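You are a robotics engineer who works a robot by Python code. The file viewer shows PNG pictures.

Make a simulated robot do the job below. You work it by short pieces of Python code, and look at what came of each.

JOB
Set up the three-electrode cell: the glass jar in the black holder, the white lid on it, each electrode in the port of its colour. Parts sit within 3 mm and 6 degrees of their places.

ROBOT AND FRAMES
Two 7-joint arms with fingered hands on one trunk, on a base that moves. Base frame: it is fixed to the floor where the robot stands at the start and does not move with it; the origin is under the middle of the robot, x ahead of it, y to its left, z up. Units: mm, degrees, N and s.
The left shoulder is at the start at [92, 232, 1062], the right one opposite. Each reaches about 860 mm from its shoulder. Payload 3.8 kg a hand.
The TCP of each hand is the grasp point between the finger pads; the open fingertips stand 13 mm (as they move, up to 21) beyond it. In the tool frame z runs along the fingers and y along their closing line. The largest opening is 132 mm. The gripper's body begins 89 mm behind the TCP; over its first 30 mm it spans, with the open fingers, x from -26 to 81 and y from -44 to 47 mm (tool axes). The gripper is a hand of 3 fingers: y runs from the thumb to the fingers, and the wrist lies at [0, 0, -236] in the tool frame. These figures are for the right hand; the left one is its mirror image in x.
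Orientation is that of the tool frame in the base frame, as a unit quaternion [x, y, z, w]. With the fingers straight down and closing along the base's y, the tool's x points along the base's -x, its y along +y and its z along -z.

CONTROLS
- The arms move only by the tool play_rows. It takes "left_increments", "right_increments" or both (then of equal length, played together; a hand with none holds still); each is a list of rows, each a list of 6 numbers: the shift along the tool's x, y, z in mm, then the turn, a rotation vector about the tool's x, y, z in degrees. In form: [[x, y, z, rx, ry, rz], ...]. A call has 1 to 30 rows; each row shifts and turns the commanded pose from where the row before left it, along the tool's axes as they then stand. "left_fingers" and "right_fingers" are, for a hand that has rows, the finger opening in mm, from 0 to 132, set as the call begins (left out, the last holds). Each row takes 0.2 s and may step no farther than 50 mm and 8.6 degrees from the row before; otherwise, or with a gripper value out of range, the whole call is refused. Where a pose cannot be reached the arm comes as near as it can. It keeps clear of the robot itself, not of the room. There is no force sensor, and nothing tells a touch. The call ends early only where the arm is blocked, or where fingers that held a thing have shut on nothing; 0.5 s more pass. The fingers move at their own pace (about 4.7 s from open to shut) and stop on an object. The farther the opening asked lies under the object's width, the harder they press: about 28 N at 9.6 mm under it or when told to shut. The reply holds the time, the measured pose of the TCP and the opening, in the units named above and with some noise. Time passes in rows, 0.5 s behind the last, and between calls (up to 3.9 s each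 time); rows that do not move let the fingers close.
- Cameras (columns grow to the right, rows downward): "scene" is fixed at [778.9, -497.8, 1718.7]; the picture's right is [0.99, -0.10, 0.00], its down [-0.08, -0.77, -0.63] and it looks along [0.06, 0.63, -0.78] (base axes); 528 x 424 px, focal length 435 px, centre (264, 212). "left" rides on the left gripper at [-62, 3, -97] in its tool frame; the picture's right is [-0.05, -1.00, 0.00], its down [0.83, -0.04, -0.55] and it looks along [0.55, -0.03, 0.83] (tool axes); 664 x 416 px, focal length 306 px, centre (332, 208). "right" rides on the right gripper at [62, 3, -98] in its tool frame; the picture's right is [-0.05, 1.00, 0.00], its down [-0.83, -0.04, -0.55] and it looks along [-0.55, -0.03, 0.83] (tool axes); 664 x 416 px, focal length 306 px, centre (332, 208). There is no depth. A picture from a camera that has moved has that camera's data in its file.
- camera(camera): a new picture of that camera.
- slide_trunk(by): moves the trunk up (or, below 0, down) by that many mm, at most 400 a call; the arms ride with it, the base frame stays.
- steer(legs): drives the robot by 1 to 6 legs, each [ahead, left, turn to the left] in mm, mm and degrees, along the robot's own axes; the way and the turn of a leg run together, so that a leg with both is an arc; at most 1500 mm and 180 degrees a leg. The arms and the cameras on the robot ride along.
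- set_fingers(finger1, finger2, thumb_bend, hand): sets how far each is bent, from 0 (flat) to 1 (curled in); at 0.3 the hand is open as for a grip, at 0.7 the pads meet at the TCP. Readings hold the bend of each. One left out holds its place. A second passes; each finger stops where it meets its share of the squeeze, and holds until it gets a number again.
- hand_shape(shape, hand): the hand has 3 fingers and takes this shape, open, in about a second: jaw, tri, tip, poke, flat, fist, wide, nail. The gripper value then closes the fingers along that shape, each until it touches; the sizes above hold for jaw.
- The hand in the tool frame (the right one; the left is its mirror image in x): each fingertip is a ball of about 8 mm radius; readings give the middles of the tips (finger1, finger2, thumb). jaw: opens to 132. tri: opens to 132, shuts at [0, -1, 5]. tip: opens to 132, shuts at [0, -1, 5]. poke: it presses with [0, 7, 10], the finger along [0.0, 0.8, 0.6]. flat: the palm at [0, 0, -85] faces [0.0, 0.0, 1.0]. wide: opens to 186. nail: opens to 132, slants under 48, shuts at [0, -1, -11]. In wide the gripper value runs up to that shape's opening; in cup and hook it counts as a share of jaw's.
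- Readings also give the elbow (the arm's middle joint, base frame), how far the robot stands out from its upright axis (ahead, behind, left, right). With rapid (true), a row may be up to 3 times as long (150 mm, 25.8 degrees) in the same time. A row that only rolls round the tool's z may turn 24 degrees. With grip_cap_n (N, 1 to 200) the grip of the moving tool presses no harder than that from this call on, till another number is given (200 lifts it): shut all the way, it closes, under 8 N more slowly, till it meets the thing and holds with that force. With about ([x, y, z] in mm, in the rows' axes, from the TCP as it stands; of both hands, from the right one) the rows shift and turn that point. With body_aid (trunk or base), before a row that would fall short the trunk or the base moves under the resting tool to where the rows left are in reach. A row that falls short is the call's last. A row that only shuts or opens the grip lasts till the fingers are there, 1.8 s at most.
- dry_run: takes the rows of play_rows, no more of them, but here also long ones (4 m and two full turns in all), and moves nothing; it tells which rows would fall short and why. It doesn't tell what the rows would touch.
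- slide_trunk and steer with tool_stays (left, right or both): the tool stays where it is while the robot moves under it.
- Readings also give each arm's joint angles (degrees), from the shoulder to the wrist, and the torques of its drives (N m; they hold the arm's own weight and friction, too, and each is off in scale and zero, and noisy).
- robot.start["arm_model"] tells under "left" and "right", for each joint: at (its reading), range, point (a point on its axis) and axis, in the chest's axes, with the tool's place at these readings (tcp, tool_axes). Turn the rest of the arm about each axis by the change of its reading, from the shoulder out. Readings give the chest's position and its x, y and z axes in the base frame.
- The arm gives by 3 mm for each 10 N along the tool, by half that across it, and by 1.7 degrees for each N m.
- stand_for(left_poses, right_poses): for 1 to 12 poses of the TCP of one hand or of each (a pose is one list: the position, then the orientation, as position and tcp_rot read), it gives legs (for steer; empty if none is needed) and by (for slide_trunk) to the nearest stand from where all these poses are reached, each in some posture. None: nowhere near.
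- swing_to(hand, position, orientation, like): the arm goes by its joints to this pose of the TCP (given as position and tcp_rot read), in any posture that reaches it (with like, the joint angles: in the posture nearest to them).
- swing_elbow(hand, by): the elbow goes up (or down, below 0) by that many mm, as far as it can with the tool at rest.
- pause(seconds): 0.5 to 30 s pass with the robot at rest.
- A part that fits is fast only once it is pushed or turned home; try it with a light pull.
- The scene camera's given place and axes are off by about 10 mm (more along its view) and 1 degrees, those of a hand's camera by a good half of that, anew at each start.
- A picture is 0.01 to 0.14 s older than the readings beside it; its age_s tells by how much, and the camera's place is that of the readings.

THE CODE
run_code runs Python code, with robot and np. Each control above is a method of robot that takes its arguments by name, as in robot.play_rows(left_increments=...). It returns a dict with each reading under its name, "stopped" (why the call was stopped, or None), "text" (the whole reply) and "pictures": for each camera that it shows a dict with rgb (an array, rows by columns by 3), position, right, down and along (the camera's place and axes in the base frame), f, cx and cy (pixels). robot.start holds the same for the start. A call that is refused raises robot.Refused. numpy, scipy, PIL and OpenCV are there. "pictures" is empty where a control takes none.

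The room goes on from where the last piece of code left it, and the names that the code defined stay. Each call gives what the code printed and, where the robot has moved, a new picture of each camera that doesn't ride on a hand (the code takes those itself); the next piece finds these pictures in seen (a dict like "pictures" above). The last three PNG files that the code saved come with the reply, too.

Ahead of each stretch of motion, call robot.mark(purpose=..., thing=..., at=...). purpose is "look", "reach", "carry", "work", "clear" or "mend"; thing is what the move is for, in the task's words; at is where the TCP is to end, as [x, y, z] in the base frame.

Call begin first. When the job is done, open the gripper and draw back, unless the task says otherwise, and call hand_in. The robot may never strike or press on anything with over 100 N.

Request:
begin()

```text
The code runs in /workdir/runs/start0.
time: 0.0
left_position: [479.4, 169.1, 1130.6]
left_tcp_rot: [-0.001, 1.0, -0.001, 0.0]
left_grip_width: 131.9
left_shape: jaw
left_bend: [0.3, 0.3, 0.3]
left_fingertips: [[-11.6, 73.9, 4.3], [12.1, 74.4, 5.0], [-0.3, -74.1, 4.2]]
left_joint angles: [146.5, 65.4, -73.3, 85.3, -60.7, 115.2, -29.7]
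left_joint torques: [13.85, -0.35, 6.39, -3.32, 0.08, -0.35, 0.03]
left_elbow: [323.3, 384.1, 1227.3]
right_position: [541.4, -191.6, 1101.9]
right_tcp_rot: [0.0, 1.0, 0.0, 0.0]
right_grip_width: 131.9
right_shape: jaw
right_bend: [0.3, 0.3, 0.3]
right_fingertips: [[12.3, 73.7, 4.9], [-12.1, 73.6, 4.9], [-0.2, -75.3, 3.9]]
right_joint angles: [140.2, 62.3, -72.2, 74.3, -70.0, 115.2, 138.9]
right_joint torques: [14.94, 2.62, 5.82, -1.92, 0.01, 0.06, 0.07]
right_elbow: [343.6, -372.1, 1201.2]
trunk travel left (down, up): [-347.0, 134.0]
robot x, y, heading: [-0.7, -0.1, -0.1]
stands out: [594.0, 280.0, 454.0, 443.0]
chest position: [48.0, 0.8, 1046.6]
chest axes: [[0.8721, 0.0, -0.4894], [0.0, 1.0, 0.0], [0.4894, 0.0, 0.8721]]
at 0 s; pictures: scene
```

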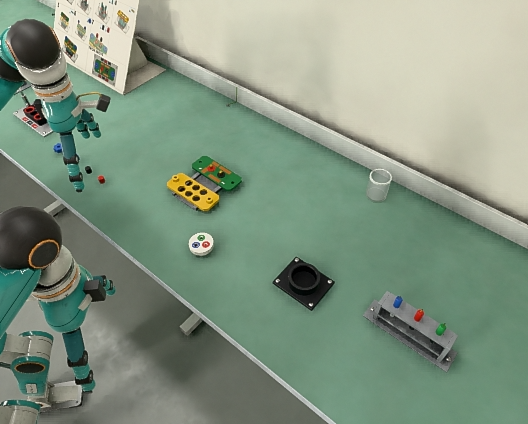

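```python
from PIL import Image
import json
print({k:v for k,v in robot.start.items() if k not in('pictures','text')})
P={}
for c in ['scene','left','right']:
    r=robot.camera(camera=c)
    p=r['pictures'][c]; P[c]=p
    print(c,{k:v for k,v in p.items() if k!='rgb'})
    im=Image.fromarray(p['rgb']); s=3 if c=='scene' else 2
    im.resize((im.width*s,im.height*s),Image.LANCZOS).save(c+'.png')
```

```text
{'stopped': None, 'time': 0.0, 'left_position': [479.4, 169.1, 1130.6], 'left_tcp_rot': [-0.001, 1.0, -0.001, 0.0], 'left_grip_width': 131.9, 'left_shape': 'jaw', 'left_bend': [0.3, 0.3, 0.3], 'left_fingertips': [[-11.6, 73.9, 4.3], [12.1, 74.4, 5.0], [-0.3, -74.1, 4.2]], 'left_joint angles': [146.5, 65.4, -73.3, 85.3, -60.7, 115.2, -29.7], 'left_joint torques': [13.85, -0.35, 6.39, -3.32, 0.08, -0.35, 0.03], 'left_elbow': [323.3, 384.1, 1227.3], 'right_position': [541.4, -191.6, 1101.9], 'right_tcp_rot': [0.0, 1.0, 0.0, 0.0], 'right_grip_width': 131.9, 'right_shape': 'jaw', 'right_bend': [0.3, 0.3, 0.3], 'right_fingertips': [[12.3, 73.7, 4.9], [-12.1, 73.6, 4.9], [-0.2, -75.3, 3.9]], 'right_joint angles': [140.2, 62.3, -72.2, 74.3, -70.0, 115.2, 138.9], 'right_joint torques': [14.94, 2.62, 5.82, -1.92, 0.01, 0.06, 0.07], 'right_elbow': [343.6, -372.1, 1201.2], 'trunk travel left (down, up)': [-347.0, 134.0], 'robot x, y, heading': [-0.7, -0.1, -0.1], 'stands out': [594.0, 280.0, 454.0, 443.0], 'chest position': [48.0, 0.8, 1046.6], 'chest axes': [[0.8721, 0.0, -0.4894], [0.0, 1.0, 0.0], [0.4894, 0.0, 0.8721]], 'arm_model': {'left': {'at': [146.55, 65.38, -73.26, 85.33, -60.73, 115.16, -29.66], 'range': [[-66.0, 170.0], [-23.0, 147.0], [-147.0, 147.0], [2.0, 144.0], [-164.0, 164.0], [-115.0, 115.0], [-172.0, 172.0]], 'point': [[20.0, 173.9, 0.0], [31.2, 231.9, 35.7],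 [66.8, 284.8, 108.4], [154.3, 383.8, 293.8], [182.1, 327.2, 371.0], [219.1, 168.2, 490.7], [246.0, 168.1, 442.7]], 'axis': [[0.0, -0.9553, -0.2955], [-0.8343, -0.1629, 0.5266], [-0.3675, -0.5477, -0.7516], [0.9173, -0.0803, -0.39], [-0.1826, 0.7855, -0.5913], [0.7571, 0.496, 0.4251], [-0.4901, 0.001, 0.8717]], 'slides': [False, False, False, False, False, False, False], 'tcp': [334.9, 167.9, 284.6], 'tool_axes': [[-0.8717, -0.0013, -0.4901], [-0.0007, 1.0, -0.0015], [0.4901, -0.001, -0.8717]]}, 'right': {'at': [140.24, 62.25, -72.17, 74.28, -70.02, 115.16, 138.85], 'range': [[-66.0, 170.0], [-23.0, 147.0], [-147.0, 147.0], [2.0, 144.0], [-164.0, 164.0], [-115.0, 115.0], [-172.0, 172.0]], 'point': [[20.0, -173.9, 0.0], [33.1, -232.3, 34.5], [76.7, -282.1, 104.9], [184.5, -373.3, 283.4], [225.4, -329.9, 363.4], [288.2, -192.0, 497.4], [315.2, -192.0, 449.5]], 'axis': [[0.0, -0.9553, 0.2955], [0.7687, -0.189, -0.611], [0.4517, -0.5158, 0.7279], [-0.8704, -0.0759, 0.4864], [0.3107, 0.6816, 0.6625], [-0.6563, 0.658, -0.3692], [0.4902, -0.0001, -0.8716]], 'slides': [False, False, False, False, False, False, False], 'tcp': [404.1, -192.0, 291.4], 'tool_axes': [[-0.8716, 0.0, -0.4902], [0.0001, 1.0, -0.0001], [0.4902, -0.0001, -0.8716]]}}}
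scene {'position': array([ 778.9, -497.8, 1718.7]), 'right': array([ 0.9948, -0.1019,  0.    ]), 'down': array([-0.0792, -0.773 , -0.6294]), 'along': array([ 0.0641,  0.6261, -0.7771]), 'f': 434.6, 'cx': 264.0, 'cy': 212.0, 'age_s': 0.027}
left {'position': array([ 541. ,  171.2, 1228.3]), 'right': array([ 0.0542, -0.9986,  0.0011]), 'down': array([-0.8304, -0.0444,  0.5554]), 'along': array([-0.5544, -0.031 , -0.8316]), 'f': 305.9, 'cx': 332.0, 'cy': 208.0, 'age_s': 0.037}
right {'position': array([ 478.5, -189.1, 1199.5]), 'right': array([ 0.0528,  0.9986, -0.0021]), 'down': array([ 0.8307, -0.0428,  0.5551]), 'along': array([ 0.5542, -0.0311, -0.8318]), 'f': 305.9, 'cx': 332.0, 'cy': 208.0, 'age_s': 0.052}
at 0 s; pictures: scene.png, left.png, right.png
```

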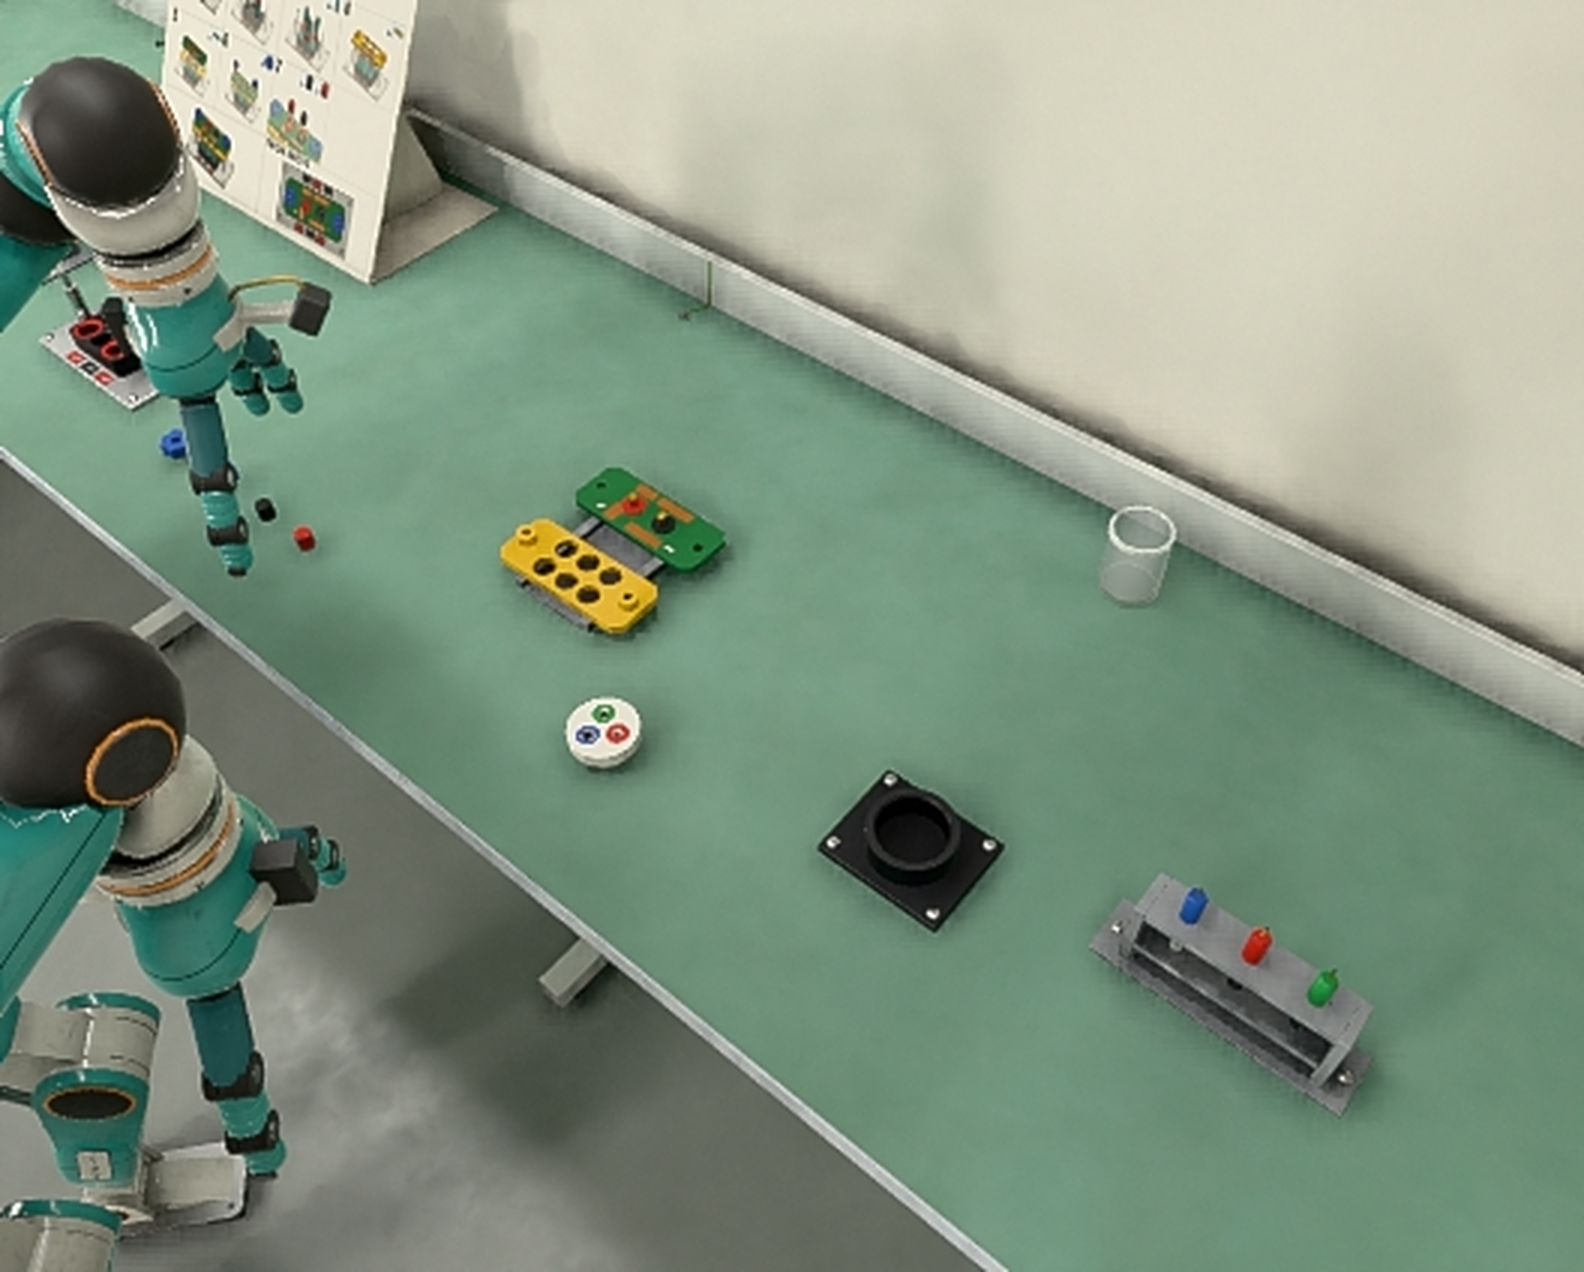

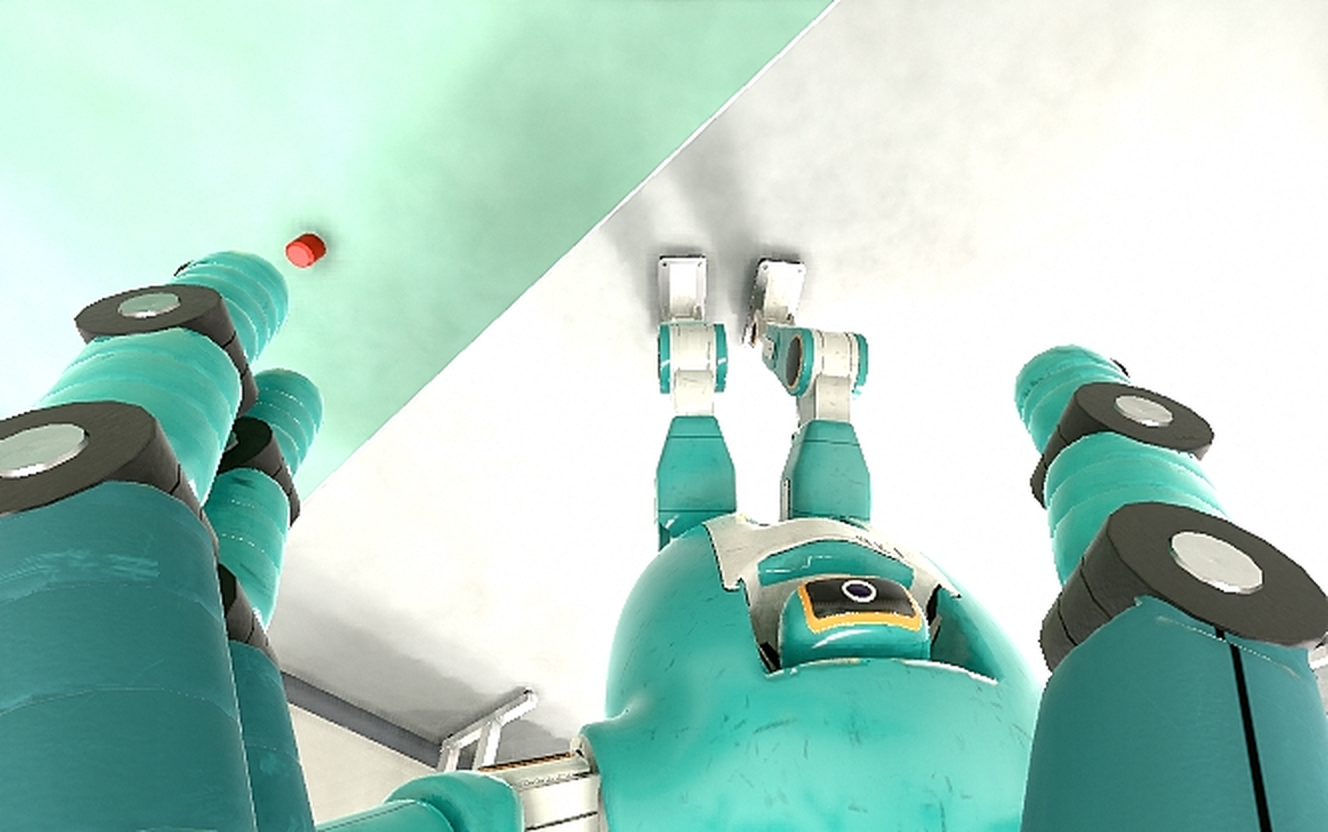

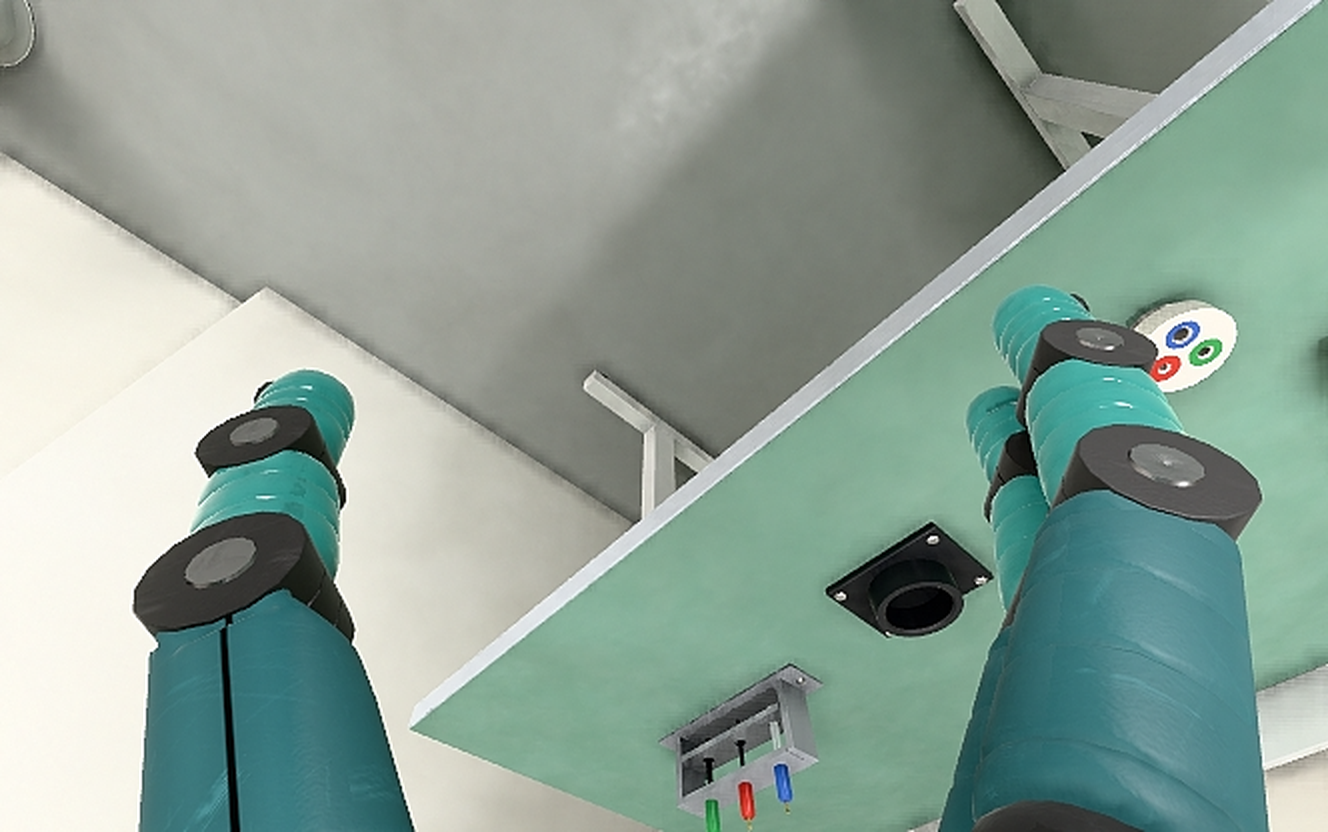

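```python
from scipy.spatial.transform import Rotation as Rot
from PIL import ImageDraw
def ray(p,u,v):
    d=p['along']+p['right']*(u-p['cx'])/p['f']+p['down']*(v-p['cy'])/p['f']
    return np.array(p['position'],float),d/np.linalg.norm(d)
def onz(p,u,v,z):
    o,d=ray(p,u,v); return o+d*(z-o[2])/d[2]
def proj(p,X):
    d=np.asarray(X,float)-p['position']; w=d@p['along']
    return np.stack([p['cx']+p['f']*(d@p['right'])/w,p['cy']+p['f']*(d@p['down'])/w],-1)
def tri(obs):
    A=np.zeros((3,3));b=np.zeros(3)
    for p,u,v in obs:
        o,d=ray(p,u,v);M=np.eye(3)-np.outer(d,d);A+=M;b+=M@o
    X=np.linalg.solve(A,b)
    return X,[np.round(proj(p,X)-[u,v],1) for p,u,v in obs]
def crop(p,u0,v0,u1,v1,s,name=None,grid=10,pts=None):
    im=Image.fromarray(p['rgb']).crop((u0,v0,u1,v1)).resize(((u1-u0)*s,(v1-v0)*s),Image.BICUBIC)
    d=ImageDraw.Draw(im)
    if grid:
        for u in range((u0//grid+1)*grid,u1,grid):
            d.line([((u-u0)*s,0),((u-u0)*s,8)],fill='yellow'); d.text(((u-u0)*s+2,8),str(u),fill='magenta')
        for v in range((v0//grid+1)*grid,v1,grid):
            d.line([(0,(v-v0)*s),(8,(v-v0)*s)],fill='yellow'); d.text((10,(v-v0)*s-5),str(v),fill='magenta')
    if pts is not None:
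        for (u,v) in pts:
            x=(u-u0)*s;y=(v-v0)*s; d.ellipse([x-1,y-1,x+1,y+1],fill='magenta')
    if name: im.save(name)
    return im
def side(ims,name):
    W=sum(i.width for i in ims);H=max(i.height for i in ims)
    o=Image.new('RGB',(W,H));x=0
    for i in ims:o.paste(i,(x,0));x+=i.width
    o.save(name)
S0=P['scene'];R0=P['right']
side([crop(S0,180,220,225,265,14),crop(S0,355,160,405,210,14)],'a.png')
side([crop(S0,265,245,345,320,9),crop(S0,355,280,465,380,8)],'b.png')
side([crop(R0,405,250,505,330,7),crop(R0,320,320,420,416,7),crop(R0,560,140,630,205,7)],'c.png')
```

```text
at 0 s; pictures: a.png, b.png, c.png
```

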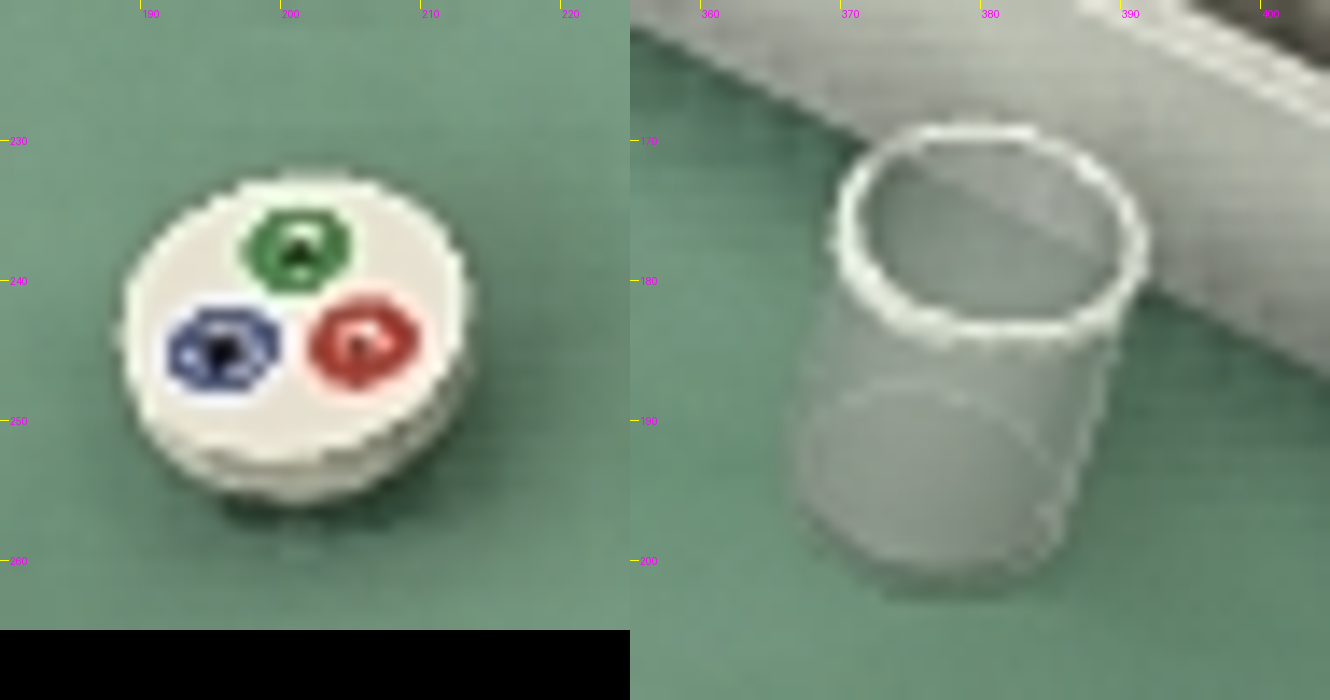

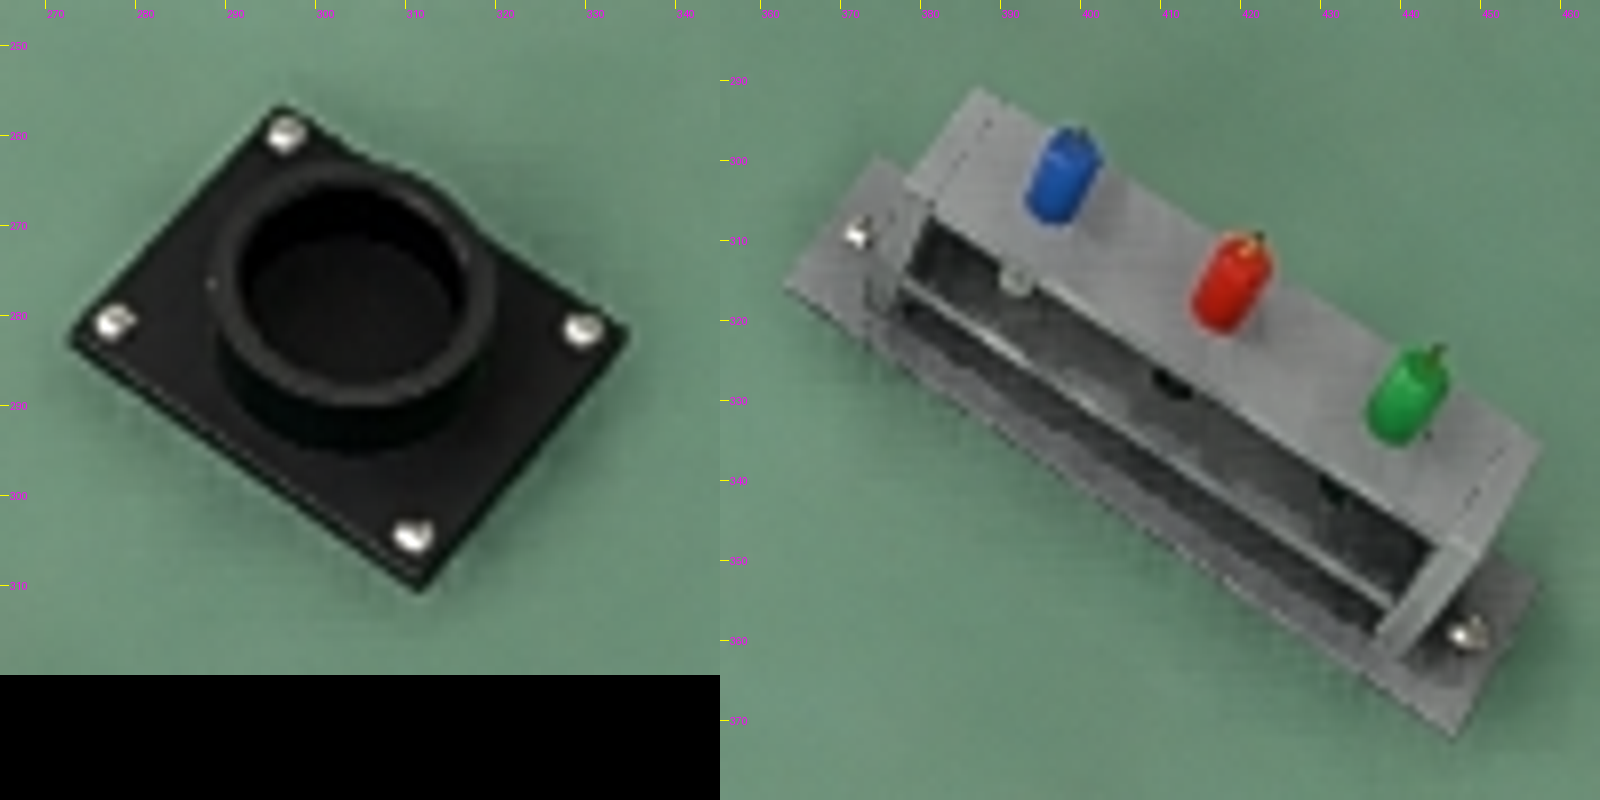

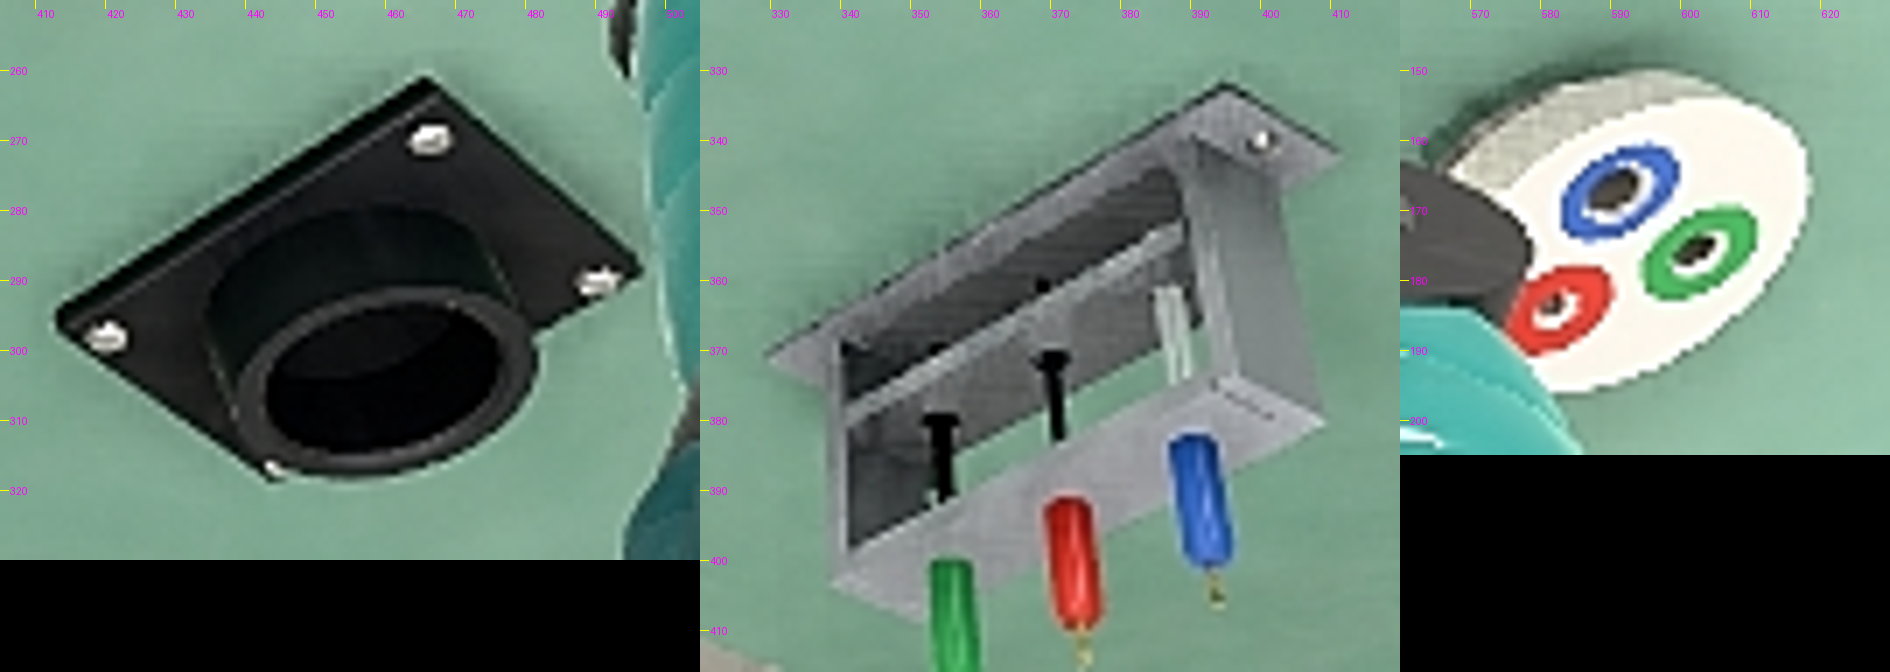

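```python
np.set_printoptions(precision=1,suppress=True,linewidth=160)
L0=P['left']
pairs={'hs_near_left':((277.6,280.7),(466.3,269.7)),
'hs_far_left':((296.7,259.7),(490.6,290.1)),
'hs_near_right':((310.9,304.5),(420,298)),
'pb':((196,245),(591.4,167.4)),'pg':((201.2,237.8),(602.8,176)),'pr':((206,244.4),(582.5,184.2)),
'rackscrew':((372,309.3),(400.3,339.8)),
'racktopfl':((387.3,290.8),(409.5,380.3)),
'rackbase_nl':((362.8,315.5),(395,332)),
'rackbase_nr':((446.8,372.3),(329,371)),
'bluetop':((399.5,298.5),(393,399.5)),
'redtop':((421,311.7),(374.3,408.5)),
'holdtop':((304.3,276.6),(460.3,304.3))}
for k,(a,b) in pairs.items():
    print(k,*tri([(S0,*a),(R0,*b)]))
print('redcap',*tri([(S0,101.3,179),(L0,151,125.5)]))
```

```text
hs_near_left [863.3  14.8 826. ] [array([-0.1, -1. ]), array([-1.5, -0.5])]
hs_far_left [916.3  67.6 826.2] [array([-0.1, -0.9]), array([-1.4, -0.4])]
hs_near_right [930.5 -55.1 827. ] [array([-0. , -0.7]), array([-0.8, -0.4])]
pb [673.1 131.7 837.6] [array([-0.7, -2. ]), array([-5.3, -0.1])]
pg [686.1 151.1 838.6] [array([-0.7, -1.9]), array([-5.1, -0.1])]
pr [697.8 130.5 837.6] [array([-0.6, -1.9]), array([-4.7, -0.2])]
rackscrew [1065.8  -79.4  822.2] [array([-0. , -0.3]), array([-0.3, -0.1])]
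racktopfl [1086.3  -73.8  894. ] [array([-0. , -0.4]), array([-0.5, -0.2])]
rackbase_nl [1042.2  -91.2  819.7] [array([-0. , -0.2]), array([-0.2, -0.1])]
rackbase_nr [1181.6 -233.5  821.6] [array([-0. ,  0.3]), array([0.2, 0.1])]
bluetop [1094.8 -109.3  923.9] [array([-0. , -0.2]), array([-0.3, -0.1])]
redtop [1128.3 -142.7  924.4] [array([-0.,  0.]), array([-0.,  0.])]
holdtop [923.7   7.2 848.4] [array([-0.1, -1.3]), array([-1.8, -0.7])]
redcap [384.7 428.8 785.2] [array([-2.5, -0.1]), array([-1.1, -4.9])]
at 0 s; pictures: none, as the robot has not moved
```

```python
zt=818
e1=onz(S0,0,150,zt);e2=onz(S0,335,423,zt);print(e1,e2,np.degrees(np.arctan2(*(e2-e1)[1::-1])))
b1=onz(S0,236,102,zt);b2=onz(S0,527,248,zt);print(b1,b2,np.degrees(np.arctan2(*(b2-b1)[1::-1])))
print('jar base',onz(S0,376.6,194.5,zt))
for z in (870,880,890,900): print('jar top',onz(S0,380.6,176.5,z), np.linalg.norm(onz(S0,369.6,176.5,z)-onz(S0,391.8,176.5,z)))
print('lid dia',np.linalg.norm(onz(S0,188.7,243,838)-onz(S0,213.3,242,838)))
print('holder out',np.linalg.norm(onz(S0,288.7,276.6,848)-onz(S0,319.8,276.6,848)),'in',np.linalg.norm(onz(S0,291.4,276.6,848)-onz(S0,316.8,276.6,848)))
for u,v in [(206,359),(632,10),(520,100)]: print(onz(R0,u,v,zt))
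print('feet',onz(R0,295,190,40),onz(R0,480,3,40),onz(R0,520,45,40),onz(R0,330,215,40),onz(S0,186,327,40))
print('own feet',onz(L0,340,128,0),onz(L0,390,130,0), onz(S0,83,400,0))
th=np.radians(44.5);n=np.array([np.cos(th),np.sin(th),0]);l=np.array([-np.sin(th),np.cos(th),0])
for k,X in dict(e1=e1,e2=e2,back=b1,jar=onz(S0,376.6,194.5,zt),holder=[923,6,0],lid=[686,138,0],blue=[1095,-109,0],green=[1162,-177,0],yellow=onz(S0,193,192,840),foot=onz(R0,480,3,40),foot2=onz(R0,295,190,40),poster=onz(S0,124,93,zt),stand=onz(S0,45,135,zt)).items(): print(k,round(np.dot(X,n)),round(np.dot(X,l)))
```

```text
[ 85.8 548.3 818. ] [ 935.4 -303.   818. ] -45.0562986696661
[808.1 709.8 818. ] [1495.3   45.7  818. ] -44.02259615588851
jar base [1168.3  258.   818. ]
jar top [1173.6  276.3  870. ] 59.74064225968659
jar top [1168.9  267.2  880. ] 59.0367346096375
jar top [1164.3  258.1  890. ] 58.332826959588175
jar top [1159.6  248.9  900. ] 57.628919309538865
lid dia 60.50062424676845
holder out 71.56409007306117 in 58.447842053239626
[1124.1 -506.6  818. ]
[500.3 122.9 818. ]
[587.3  32.5 818. ]
feet [1147.9 -389.5   40. ] [500.7 273.5  40. ] [626.4 432.7  40. ] [1289.4 -243.8   40. ] [538.  284.7  40. ]
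own feet [118.7 114.    0. ] [121.4 -92.7   0. ] [149.2  49.5   0. ]
e1 446 331
e2 455 -872
back 1074 -60
jar 1014 -635
holder 663 -643
lid 586 -382
blue 705 -845
green 705 -941
yellow 686 -255
foot 549 -156
foot2 546 -1082
poster 866 269
stand 571 286
at 0 s; pictures: none, as the robot has not moved
```

```python
th=np.radians(45);n=np.array([np.cos(th),np.sin(th),0]);l=np.array([-np.sin(th),np.cos(th),0])
Rdown=Rot.from_quat([0,1,0,0])
def ori(yaw,tilt=0):
    # yaw: heading in which the right camera looks; tilt: fingers lean forward
    return Rot.from_euler('z',yaw,degrees=True)*Rot.from_euler('y',-tilt,degrees=True)*Rdown
def pose(p,R): return [float(x) for x in p]+[float(x) for x in R.as_quat()]
print(ori(45,30).as_matrix())
for tilt in (0,15,30,45):
    ps=[pose([1166,258,868],ori(45,tilt)),pose([1166,258,920],ori(45,tilt)),pose([923,6,875],ori(45,tilt)),pose([686,138,835],ori(45)),pose([923,6,1010],ori(45)),pose([1162,-177,1010],ori(45)),pose([1095,-109,912],ori(45))]
    r=robot.stand_for(right_poses=ps); print(tilt,r['text'] if r else r)
    r=robot.stand_for(right_poses=ps[:2]); print(tilt,r['text'] if r else r)
```

```text
[[-0.6 -0.7  0.4]
 [-0.6  0.7  0.4]
 [-0.5  0.  -0.9]]
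0 legs: [[525.0, -75.0, 0.0], [0.0, 0.0, 60.0]]
by: 100.0
0 legs: [[525.0, -75.0, 0.0], [0.0, 0.0, 90.0]]
by: 100.0
15 legs: [[600.0, -225.0, 0.0], [0.0, 0.0, 60.0]]
by: 0.0
15 legs: [[600.0, -75.0, 0.0], [0.0, 0.0, 60.0]]
by: 100.0
30 legs: [[525.0, -225.0, 0.0], [0.0, 0.0, 60.0]]
by: -100.0
30 legs: [[450.0, -75.0, 0.0], [0.0, 0.0, 60.0]]
by: 0.0
45 legs: [[375.0, 0.0, 0.0], [0.0, 0.0, 60.0]]
by: 100.0
45 legs: [[375.0, 0.0, 0.0], [0.0, 0.0, 60.0]]
by: 0.0
at 0 s; pictures: scene
```

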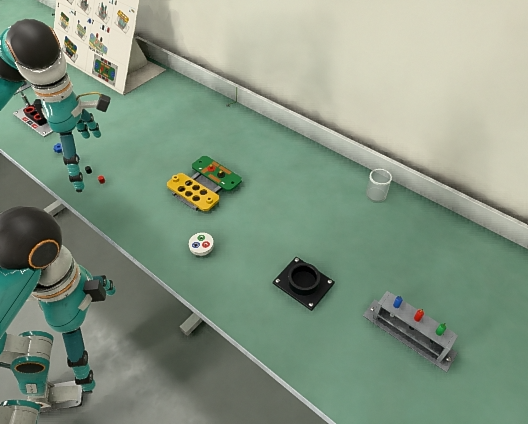

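```python
from scipy.optimize import least_squares
AM=robot.start['arm_model']
def fk(side_,q):
    m=AM[side_];R=np.eye(3);t=np.zeros(3);pts=[]
    for i in range(7):
        a=np.array(m['axis'][i]);a=a/np.linalg.norm(a);p=np.array(m['point'][i])
        pts.append(R@p+t)
        Ri=Rot.from_rotvec(a*np.radians(q[i]-m['at'][i])).as_matrix()
        t=R@(p-Ri@p)+t;R=R@Ri
    return R@np.array(m['tcp'])+t,R@np.array(m['tool_axes']).T,np.array(pts)
C0=np.array(robot.start['chest position']);CA0=np.array(robot.start['chest axes']).T
def chest(x,y,h,dz=0):
    Rz=Rot.from_euler('z',h,degrees=True).as_matrix()
    return Rz@C0+[x,y,dz],Rz@CA0
def ik(side_,ch,p,R,q0=None):
    m=AM[side_];rg=np.array(m['range']);c,A=ch
    pt=A.T@(np.array(p)-c);Rt=A.T@R.as_matrix()
    q0=np.clip(m['at'] if q0 is None else q0,rg[:,0]+.5,rg[:,1]-.5)
    def f(q):
        a,B,_=fk(side_,q)
        mar=np.minimum(q-rg[:,0],rg[:,1]-q)
        return np.r_[a-pt,Rot.from_matrix(B@Rt.T).as_rotvec()*300,np.maximum(0,20-mar)*0.05,(q-q0)*0.003]
    s=least_squares(f,q0,bounds=(rg[:,0],rg[:,1]),max_nfev=60)
    q=s.x;mar=np.minimum(q-rg[:,0],rg[:,1]-q)
    return q,np.linalg.norm(s.fun[:6]),mar.min(),A@fk(side_,q)[2][3]+c
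# own body extent from left picture
o,d=ray(L0,410,260);print('chest front ray',[o+d*(z-o[2])/d[2] for z in (900,820,780,700)])
o,d=ray(L0,414,166);print('knee',o+d*(-105-o[1])/d[1])
for (bn,bl,h,tilt) in [(250,-430,60,0),(260,-450,62,0),(230,-450,60,15),(240,-450,45,25)]:
  for dz in (0,80):
    b=bn*n+bl*l;ch=chest(b[0],b[1],h,dz);print('stand',b,h,tilt,dz)
    q=None
    for k,p,R in [('jar',[1166,258,868],ori(45,tilt)),('hold',[923,6,875],ori(45,tilt)),('lid',[686,138,835],ori(60)),('holdup',[923,6,1010],ori(45)),('gr',[1162,-177,1010],ori(45)),('bl',[1095,-109,912],ori(45))]:
        q,e,m_,el=ik('right',ch,p,R,q);print('  ',k,q,round(e,1),round(m_),el)
```

```text
chest front ray [array([237.3,  40.6, 900. ]), array([163.3,   8.8, 820. ]), array([126.3,  -7.2, 780. ]), array([ 52.3, -39. , 700. ])]
knee [ 139.  -105.   371.6]
stand [ 480.8 -127.3    0. ] 60 0 0
   jar [116.1  59.8 -81.5  36.8 -81.5  92.2 107.9] 0.0 23 [1004.8    6.7 1088.2]
   hold [ 41.1 127.2 -10.3 137.9 -63.8  66.4 152.3] 0.0 6 [ 980.2 -267.4 1218.3]
   lid [-42.7 147.   81.7 129.5 -72.3  65.  172. ] 69.9 0 [ 988.5  -69.  1167.1]
   holdup [ 54.7 121.5   3.7 125.4 -50.   95.3 152.1] 0.0 19 [ 987.8 -282.2 1199.7]
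   gr [ 94.5 136.1 -63.9  91.5 -64.   98.7  90.7] 0.0 11 [ 938.8 -367.4 1188.5]
   bl [117.7 133.4 -86.6 115.7 -73.6  90.4 113.3] 0.0 14 [ 958.5 -374.9 1137.8]
stand [ 480.8 -127.3    0. ] 60 0 80
   jar [107.5  58.2 -79.   38.1 -83.   84.9 108.7] 0.0 30 [1008.3    4.9 1126.9]
   hold [ 35.   99.9  -8.8 139.8 -88.2  81.4 163.5] 0.0 4 [1037.7 -266.8 1155.1]
   lid [  68.9   34.5  -42.6  127.8 -118.2  115.   172. ] 50.1 0 [933.4 -21.2 914. ]
   holdup [  4.5 108.1  46.4 131.7 -64.8  93.9 159.4] 0.0 12 [1021.  -274.6 1213.3]
   gr [-48.1  85.   85.   95.5 -79.3 100.1  99. ] 0.0 15 [ 966.7 -396.1 1188.9]
   bl [-46.   88.1  68.7 113.6 -82.5  82.8 117.6] 0.0 20 [ 978.4 -382.4 1181.7]
stand [ 502.  -134.4    0. ] 62 0 0
   jar [115.   65.8 -80.9  48.3 -81.1  91.4 115.2] 0.0 24 [1038.   -12.  1092.2]
   hold [ 42.4 129.6 -10.8 141.4 -62.7  64.2 156.2] 0.0 3 [ 997.6 -258.8 1228.7]
   lid [-40.2 147.   79.4 129.4 -69.9  62.9 172. ] 80.8 0 [1004.8  -60.  1174.5]
   holdup [ 58.6 127.5  -1.1 128.6 -45.9  90.6 152.7] 0.0 15 [ 993.2 -283.7 1222.5]
   gr [100.  140.3 -67.   97.2 -64.4  99.9  94.1] 0.0 7 [ 951.3 -379.3 1182.4]
   bl [121.6 137.3 -88.3 120.7 -74.2  92.4 116.8] 0.0 10 [ 975.4 -382.3 1128. ]
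stand [ 502.  -134.4    0. ] 62 0 80
   jar [105.2  63.9 -76.5  49.2 -84.4  84.7 115.9] 0.0 30 [1041.4  -12.7 1129. ]
   hold [ 31.8  86.7   0.5 143.  -91.9  95.5 168.9] 0.0 1 [1064.  -256.3 1083.9]
   lid [  67.5   32.5  -42.1  127.1 -120.4  115.   172. ] 60.1 0 [941.  -14.3 904. ]
   holdup [ -8.7 108.2  60.5 134.4 -64.1  93.4 164.4] 0.0 8 [1045.3 -265.2 1215.8]
   gr [-49.   80.3  86.8 101.5 -78.8 100.8 102.5] 0.0 14 [ 981.2 -407.1 1184.8]
   bl [-46.   84.1  69.7 119.  -83.5  84.1 121.4] 0.0 20 [ 996.7 -390.1 1175.7]
stand [ 480.8 -155.6    0. ] 60 15 0
   jar [114.4  69.1 -81.3  60.6 -88.5  76.8 123.1] 0.0 38 [1027.9  -68.8 1094.3]
   hold [-12.3 109.6  52.3 143.3 -87.8  79.3 171.2] 0.0 1 [1020.7 -299.  1136.3]
   lid [-47.4 147.   86.1 127.3 -75.1  66.4 172. ] 78.7 0 [ 993.1  -95.1 1153.2]
   holdup [ 24.3 121.2  32.7 119.9 -52.2  95.2 153.8] 0.0 18 [ 995.7 -280.5 1201.1]
   gr [ 89.5 133.4 -58.9  91.3 -62.7  97.7  93.9] 0.0 14 [ 949.4 -380.5 1193.2]
   bl [108.2 129.1 -79.  114.5 -71.1  87.1 115.9] 0.0 18 [ 971.1 -381.1 1153.8]
stand [ 480.8 -155.6    0. ] 60 15 80
   jar [107.   67.  -82.5  60.9 -89.9  68.2 124.7] 0.0 47 [1029.8  -66.2 1139.7]
   hold [  36.1   73.7   -0.1  144.  -110.   105.   165.1] 16.1 0 [1029.  -276.1 1014.8]
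   lid [  73.3   31.9  -44.   121.9 -117.9  115.   172. ] 40.2 0 [924.  -24.1 925. ]
   holdup [ 92.8 105.  -42.1 133.2 -66.3  94.3 162.1] 0.0 10 [1033.7 -269.7 1211.9]
   gr [114.8 132.3 -85.6  99.4 -73.4  92.9  98.2] 0.0 15 [ 961.6 -397.7 1223. ]
   bl [110.5 127.1 -94.8 117.4 -78.2  74.4 117.4] 0.0 20 [ 980.3 -375.1 1222.3]
stand [ 487.9 -148.5    0. ] 45 25 0
   jar [118.4  49.2 -81.9  56.6 -96.2  68.  126.3] 0.0 46 [1006.3  -98.1 1084.8]
   hold [  74.6   63.2  -22.7  144.  -108.9  115.   169.7] 10.3 0 [1031.7 -258.1  954.8]
   lid [ 165.1   23.8 -120.5  114.1  -48.8   41.8  164.8] 0.0 5 [ 820.4  -28.9 1280. ]
   holdup [151.1  82.2 -93.4 117.2 -58.3  93.1 155. ] 0.0 17 [1000.5 -281.1 1214.6]
   gr [ 150.9  105.8 -104.4   88.2  -74.3  105.7  102.3] 0.0 9 [ 984.5 -401.  1158.3]
   bl [ 143.7  103.7 -109.7  108.4  -73.7   87.4  120.4] 0.0 26 [ 992.4 -389.9 1153.4]
stand [ 487.9 -148.5    0. ] 45 25 80
   jar [111.8  46.8 -83.7  55.8 -99.2  60.6 128.3] 0.0 44 [1006.3  -94.8 1125.5]
   hold [  56.4   52.9  -22.   144.  -131.7  115.   158.3] 9.5 0 [ 988.2 -281.4  941. ]
   lid [  85.2   16.9  -54.6  111.5 -117.9  115.   172. ] 11.9 0 [897.9 -42.5 949.8]
   holdup [125.6  82.2 -75.3 124.4 -69.9  91.4 161. ] 0.0 11 [1028.3 -273.4 1228.9]
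   gr [117.8 108.9 -82.5  95.4 -74.5  93.7 103.5] 0.0 21 [ 982.7 -414.8 1219. ]
   bl [111.  102.8 -87.1 111.2 -79.3  77.9 122.2] 0.0 33 [1002.2 -387.5 1205.6]
at 0 s; pictures: none, as the robot has not moved
```

```python
dirn=np.array([np.cos(np.radians(-13)),np.sin(np.radians(-13)),0])
for uv in [(305,355),(325,290),(350,265),(410,260),(470,290),(515,345)]:
    X=onz(L0,*uv,825);print(uv,X,round(X@dirn))
for (bn,bl,h) in [(255,-445,58),(105,-480,58),(150,-450,45)]:
  for dz in (0,):
    b=bn*n+bl*l;ch=chest(b[0],b[1],h,dz);print('stand',b,h,dz)
    q=None
    for k,p,R in [('jarup',[1166,258,940],ori(45)),('jar',[1166,258,868],ori(45)),('hold',[923,6,875],ori(120)),('lid',[686,138,835],ori(135)),('holdup',[923,6,1010],ori(135)),('gr',[1162,-177,1010],ori(135)),('bl',[1095,-109,912],ori(135)),('holdup2',[923,6,1010],ori(200))]:
        if (bn>200)!=(k[:3]=='jar'): continue
        q,e,m_,el=ik('right',ch,p,R,q);print('  ',k,q,round(e,1),round(m_),el)
rs=[robot.camera(camera='right') for i in range(6)]
print(rs[0]['text'])
for r in rs: print(r.get('right_position'),r.get('right_tcp_rot'),r['pictures']['right']['position'],r['pictures']['right']['along'].tolist())
```

```text
(305, 355) [-143.2  196.8  825. ] -184
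(325, 290) [ 81.3 159.4 825. ] 43
(350, 265) [149.9 116.9 825. ] 120
(410, 260) [167.9  10.7 825. ] 161
(470, 290) [  96.1 -120.5  825. ] 121
(515, 345) [ -78.2 -277.9  825. ] -14
stand [ 495.  -134.4    0. ] 58 0
   jarup [ 129.2   51.  -103.3   23.5  -64.7   96.   102. ] 0.0 19 [ 983.1   25.5 1132.4]
   jar [ 123.7   54.9 -103.3   35.1  -64.3   86.7  107.2] 0.0 28 [1003.7    6.9 1108.5]
stand [ 413.7 -265.2    0. ] 58 0
   hold [114.5  85.8 -77.7 108.  -78.4  87.6  76.2] 0.0 27 [ 978.4 -287.8 1118. ]
   lid [120.8  44.9 -80.5  99.3 -83.5  85.3  93.5] 0.0 30 [ 888.9  -80.6 1092.4]
   holdup [ 150.    84.5 -101.9   98.3  -63.7   95.6   55.2] 0.0 19 [ 949.1 -288.9 1204.2]
   gr [ 151.6  101.9 -111.5   66.1  -76.8  104.4    5.4] 0.0 11 [ 957.3 -379.5 1165.7]
   bl [ 144.3  101.7 -116.1   88.   -72.8   87.1   23.9] 0.0 26 [ 961.6 -376.6 1154.8]
   holdup2 [ 150.2   84.5 -102.2   98.3  -63.7   95.5   -9.8] 0.0 19 [ 948.9 -289.  1204.7]
stand [ 424.3 -212.1    0. ] 45 0
   hold [114.1  72.4 -72.7 106.8 -80.7  90.9  75.8] 0.0 24 [ 975.8 -288.2 1101.9]
   lid [121.1  32.2 -76.9  98.7 -85.7  88.2  92.8] 0.0 27 [ 886.7  -83.6 1078.6]
   holdup [144.2  73.1 -91.8  97.3 -63.3  95.4  54. ] 0.0 20 [ 943.1 -289.5 1205.2]
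   gr [ 151.1   87.5 -117.4   63.9  -67.    97.9    2. ] 0.0 17 [ 942.2 -372.9 1194.1]
   bl [ 145.4   87.1 -119.2   86.4  -66.7   81.6   20.9] 0.0 25 [ 949.1 -368.1 1180.2]
   holdup2 [ 150.    72.7 -100.2   97.3  -60.6   91.9  -12.9] 0.0 20 [ 934.4 -291.8 1221.9]
taken
None None [ 478.5 -189.1 1199.5] [0.5542, -0.0311, -0.8318]
None None [ 478.5 -189.1 1199.5] [0.5542, -0.0311, -0.8318]
None None [ 478.5 -189.1 1199.5] [0.5542, -0.0311, -0.8318]
None None [ 478.5 -189.1 1199.5] [0.5542, -0.0311, -0.8318]
None None [ 478.5 -189.1 1199.5] [0.5542, -0.0311, -0.8318]
None None [ 478.5 -189.1 1199.5] [0.5542, -0.0311, -0.8318]
at 0 s; pictures: none, as the robot has not moved
```

```python
LOG=[]  # pictures with readings
ST=dict(robot.start)
def upd(r,show=True):
    global ST
    ST.update({k:v for k,v in r.items() if k not in('pictures',)})
    if show:
        print('stopped',r.get('stopped'))
        for k in ['time','right_position','right_tcp_rot','right_grip_width','right_fingertips','right_bend','right_joint angles','right_joint torques','robot x, y, heading','chest position']:
            if k in r: print(' ',k,r[k])
    return r
def snap(name,cam='right',save=True,s=2):
    p=robot.camera(camera=cam)['pictures'][cam]
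    p=dict(p);p['st']={k:ST[k] for k in ST if k.startswith('right_')};p['name']=name;p['cam']=cam
    PIC[name]=p
    if save:
        im=Image.fromarray(p['rgb']);im.resize((im.width*s,im.height*s),Image.LANCZOS).save(name+'.png')
    return p
PIC={}
R0=snap('R0',save=False);S0=snap('S0','scene',save=False)
robot.mark(purpose='reach',thing='glass jar',at=[945,223,1102])
r=upd(robot.steer(legs=[[384,-373,58]]))
print(r['text'])
R1=snap('R1');L1=snap('L1','left');S1=snap('S1','scene',save=False)
```

```text
stopped None
  time 3.7
  right_position [943.0, 216.0, 1102.4]
  right_tcp_rot [-0.48, 0.877, 0.0, 0.0]
  right_grip_width 131.9
  right_fingertips [[12.3, 73.7, 4.9], [-12.1, 73.6, 4.9], [-0.2, -75.3, 3.9]]
  right_bend [0.3, 0.3, 0.3]
  right_joint angles [140.2, 62.2, -72.2, 74.2, -70.0, 115.2, 138.8]
  right_joint torques [14.82, 2.55, 5.88, -1.75, 0.01, 0.01, 0.09]
  robot x, y, heading [489.7, -135.9, 57.5]
  chest position [514.6, -98.0, 1046.3]
time: 3.7
left_position: [604.3, 355.9, 1130.7]
left_tcp_rot: [-0.48, 0.877, 0.0, 0.0]
left_grip_width: 131.9
left_shape: jaw
left_bend: [0.3, 0.3, 0.3]
left_fingertips: [[-11.6, 73.9, 4.3], [12.1, 74.4, 5.0], [-0.3, -74.1, 4.2]]
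left_joint angles: [146.5, 65.4, -73.3, 85.3, -60.7, 115.2, -29.7]
left_joint torques: [13.98, -0.16, 6.29, -3.19, 0.06, -0.34, 0.03]
left_elbow: [341.8, 346.2, 1225.9]
right_position: [943.0, 216.0, 1102.4]
right_tcp_rot: [-0.48, 0.877, 0.0, 0.0]
right_grip_width: 131.9
right_shape: jaw
right_bend: [0.3, 0.3, 0.3]
right_fingertips: [[12.3, 73.7, 4.9], [-12.1, 73.6, 4.9], [-0.2, -75.3, 3.9]]
right_joint angles: [140.2, 62.2, -72.2, 74.2, -70.0, 115.2, 138.8]
right_joint torques: [14.82, 2.55, 5.88, -1.75, 0.01, 0.01, 0.09]
right_elbow: [987.7, -46.9, 1199.9]
trunk travel left (down, up): [-347.0, 134.0]
robot x, y, heading: [489.7, -135.9, 57.5]
stands out: [594.0, 280.0, 454.0, 443.0]
chest position: [514.6, -98.0, 1046.3]
chest axes: [[0.4704, 0.7342, -0.4896], [-0.842, 0.5395, 0.0], [0.2641, 0.4122, 0.872]]
cut short: leg 1
at 4 s; pictures: scene, R1.png, L1.png
```

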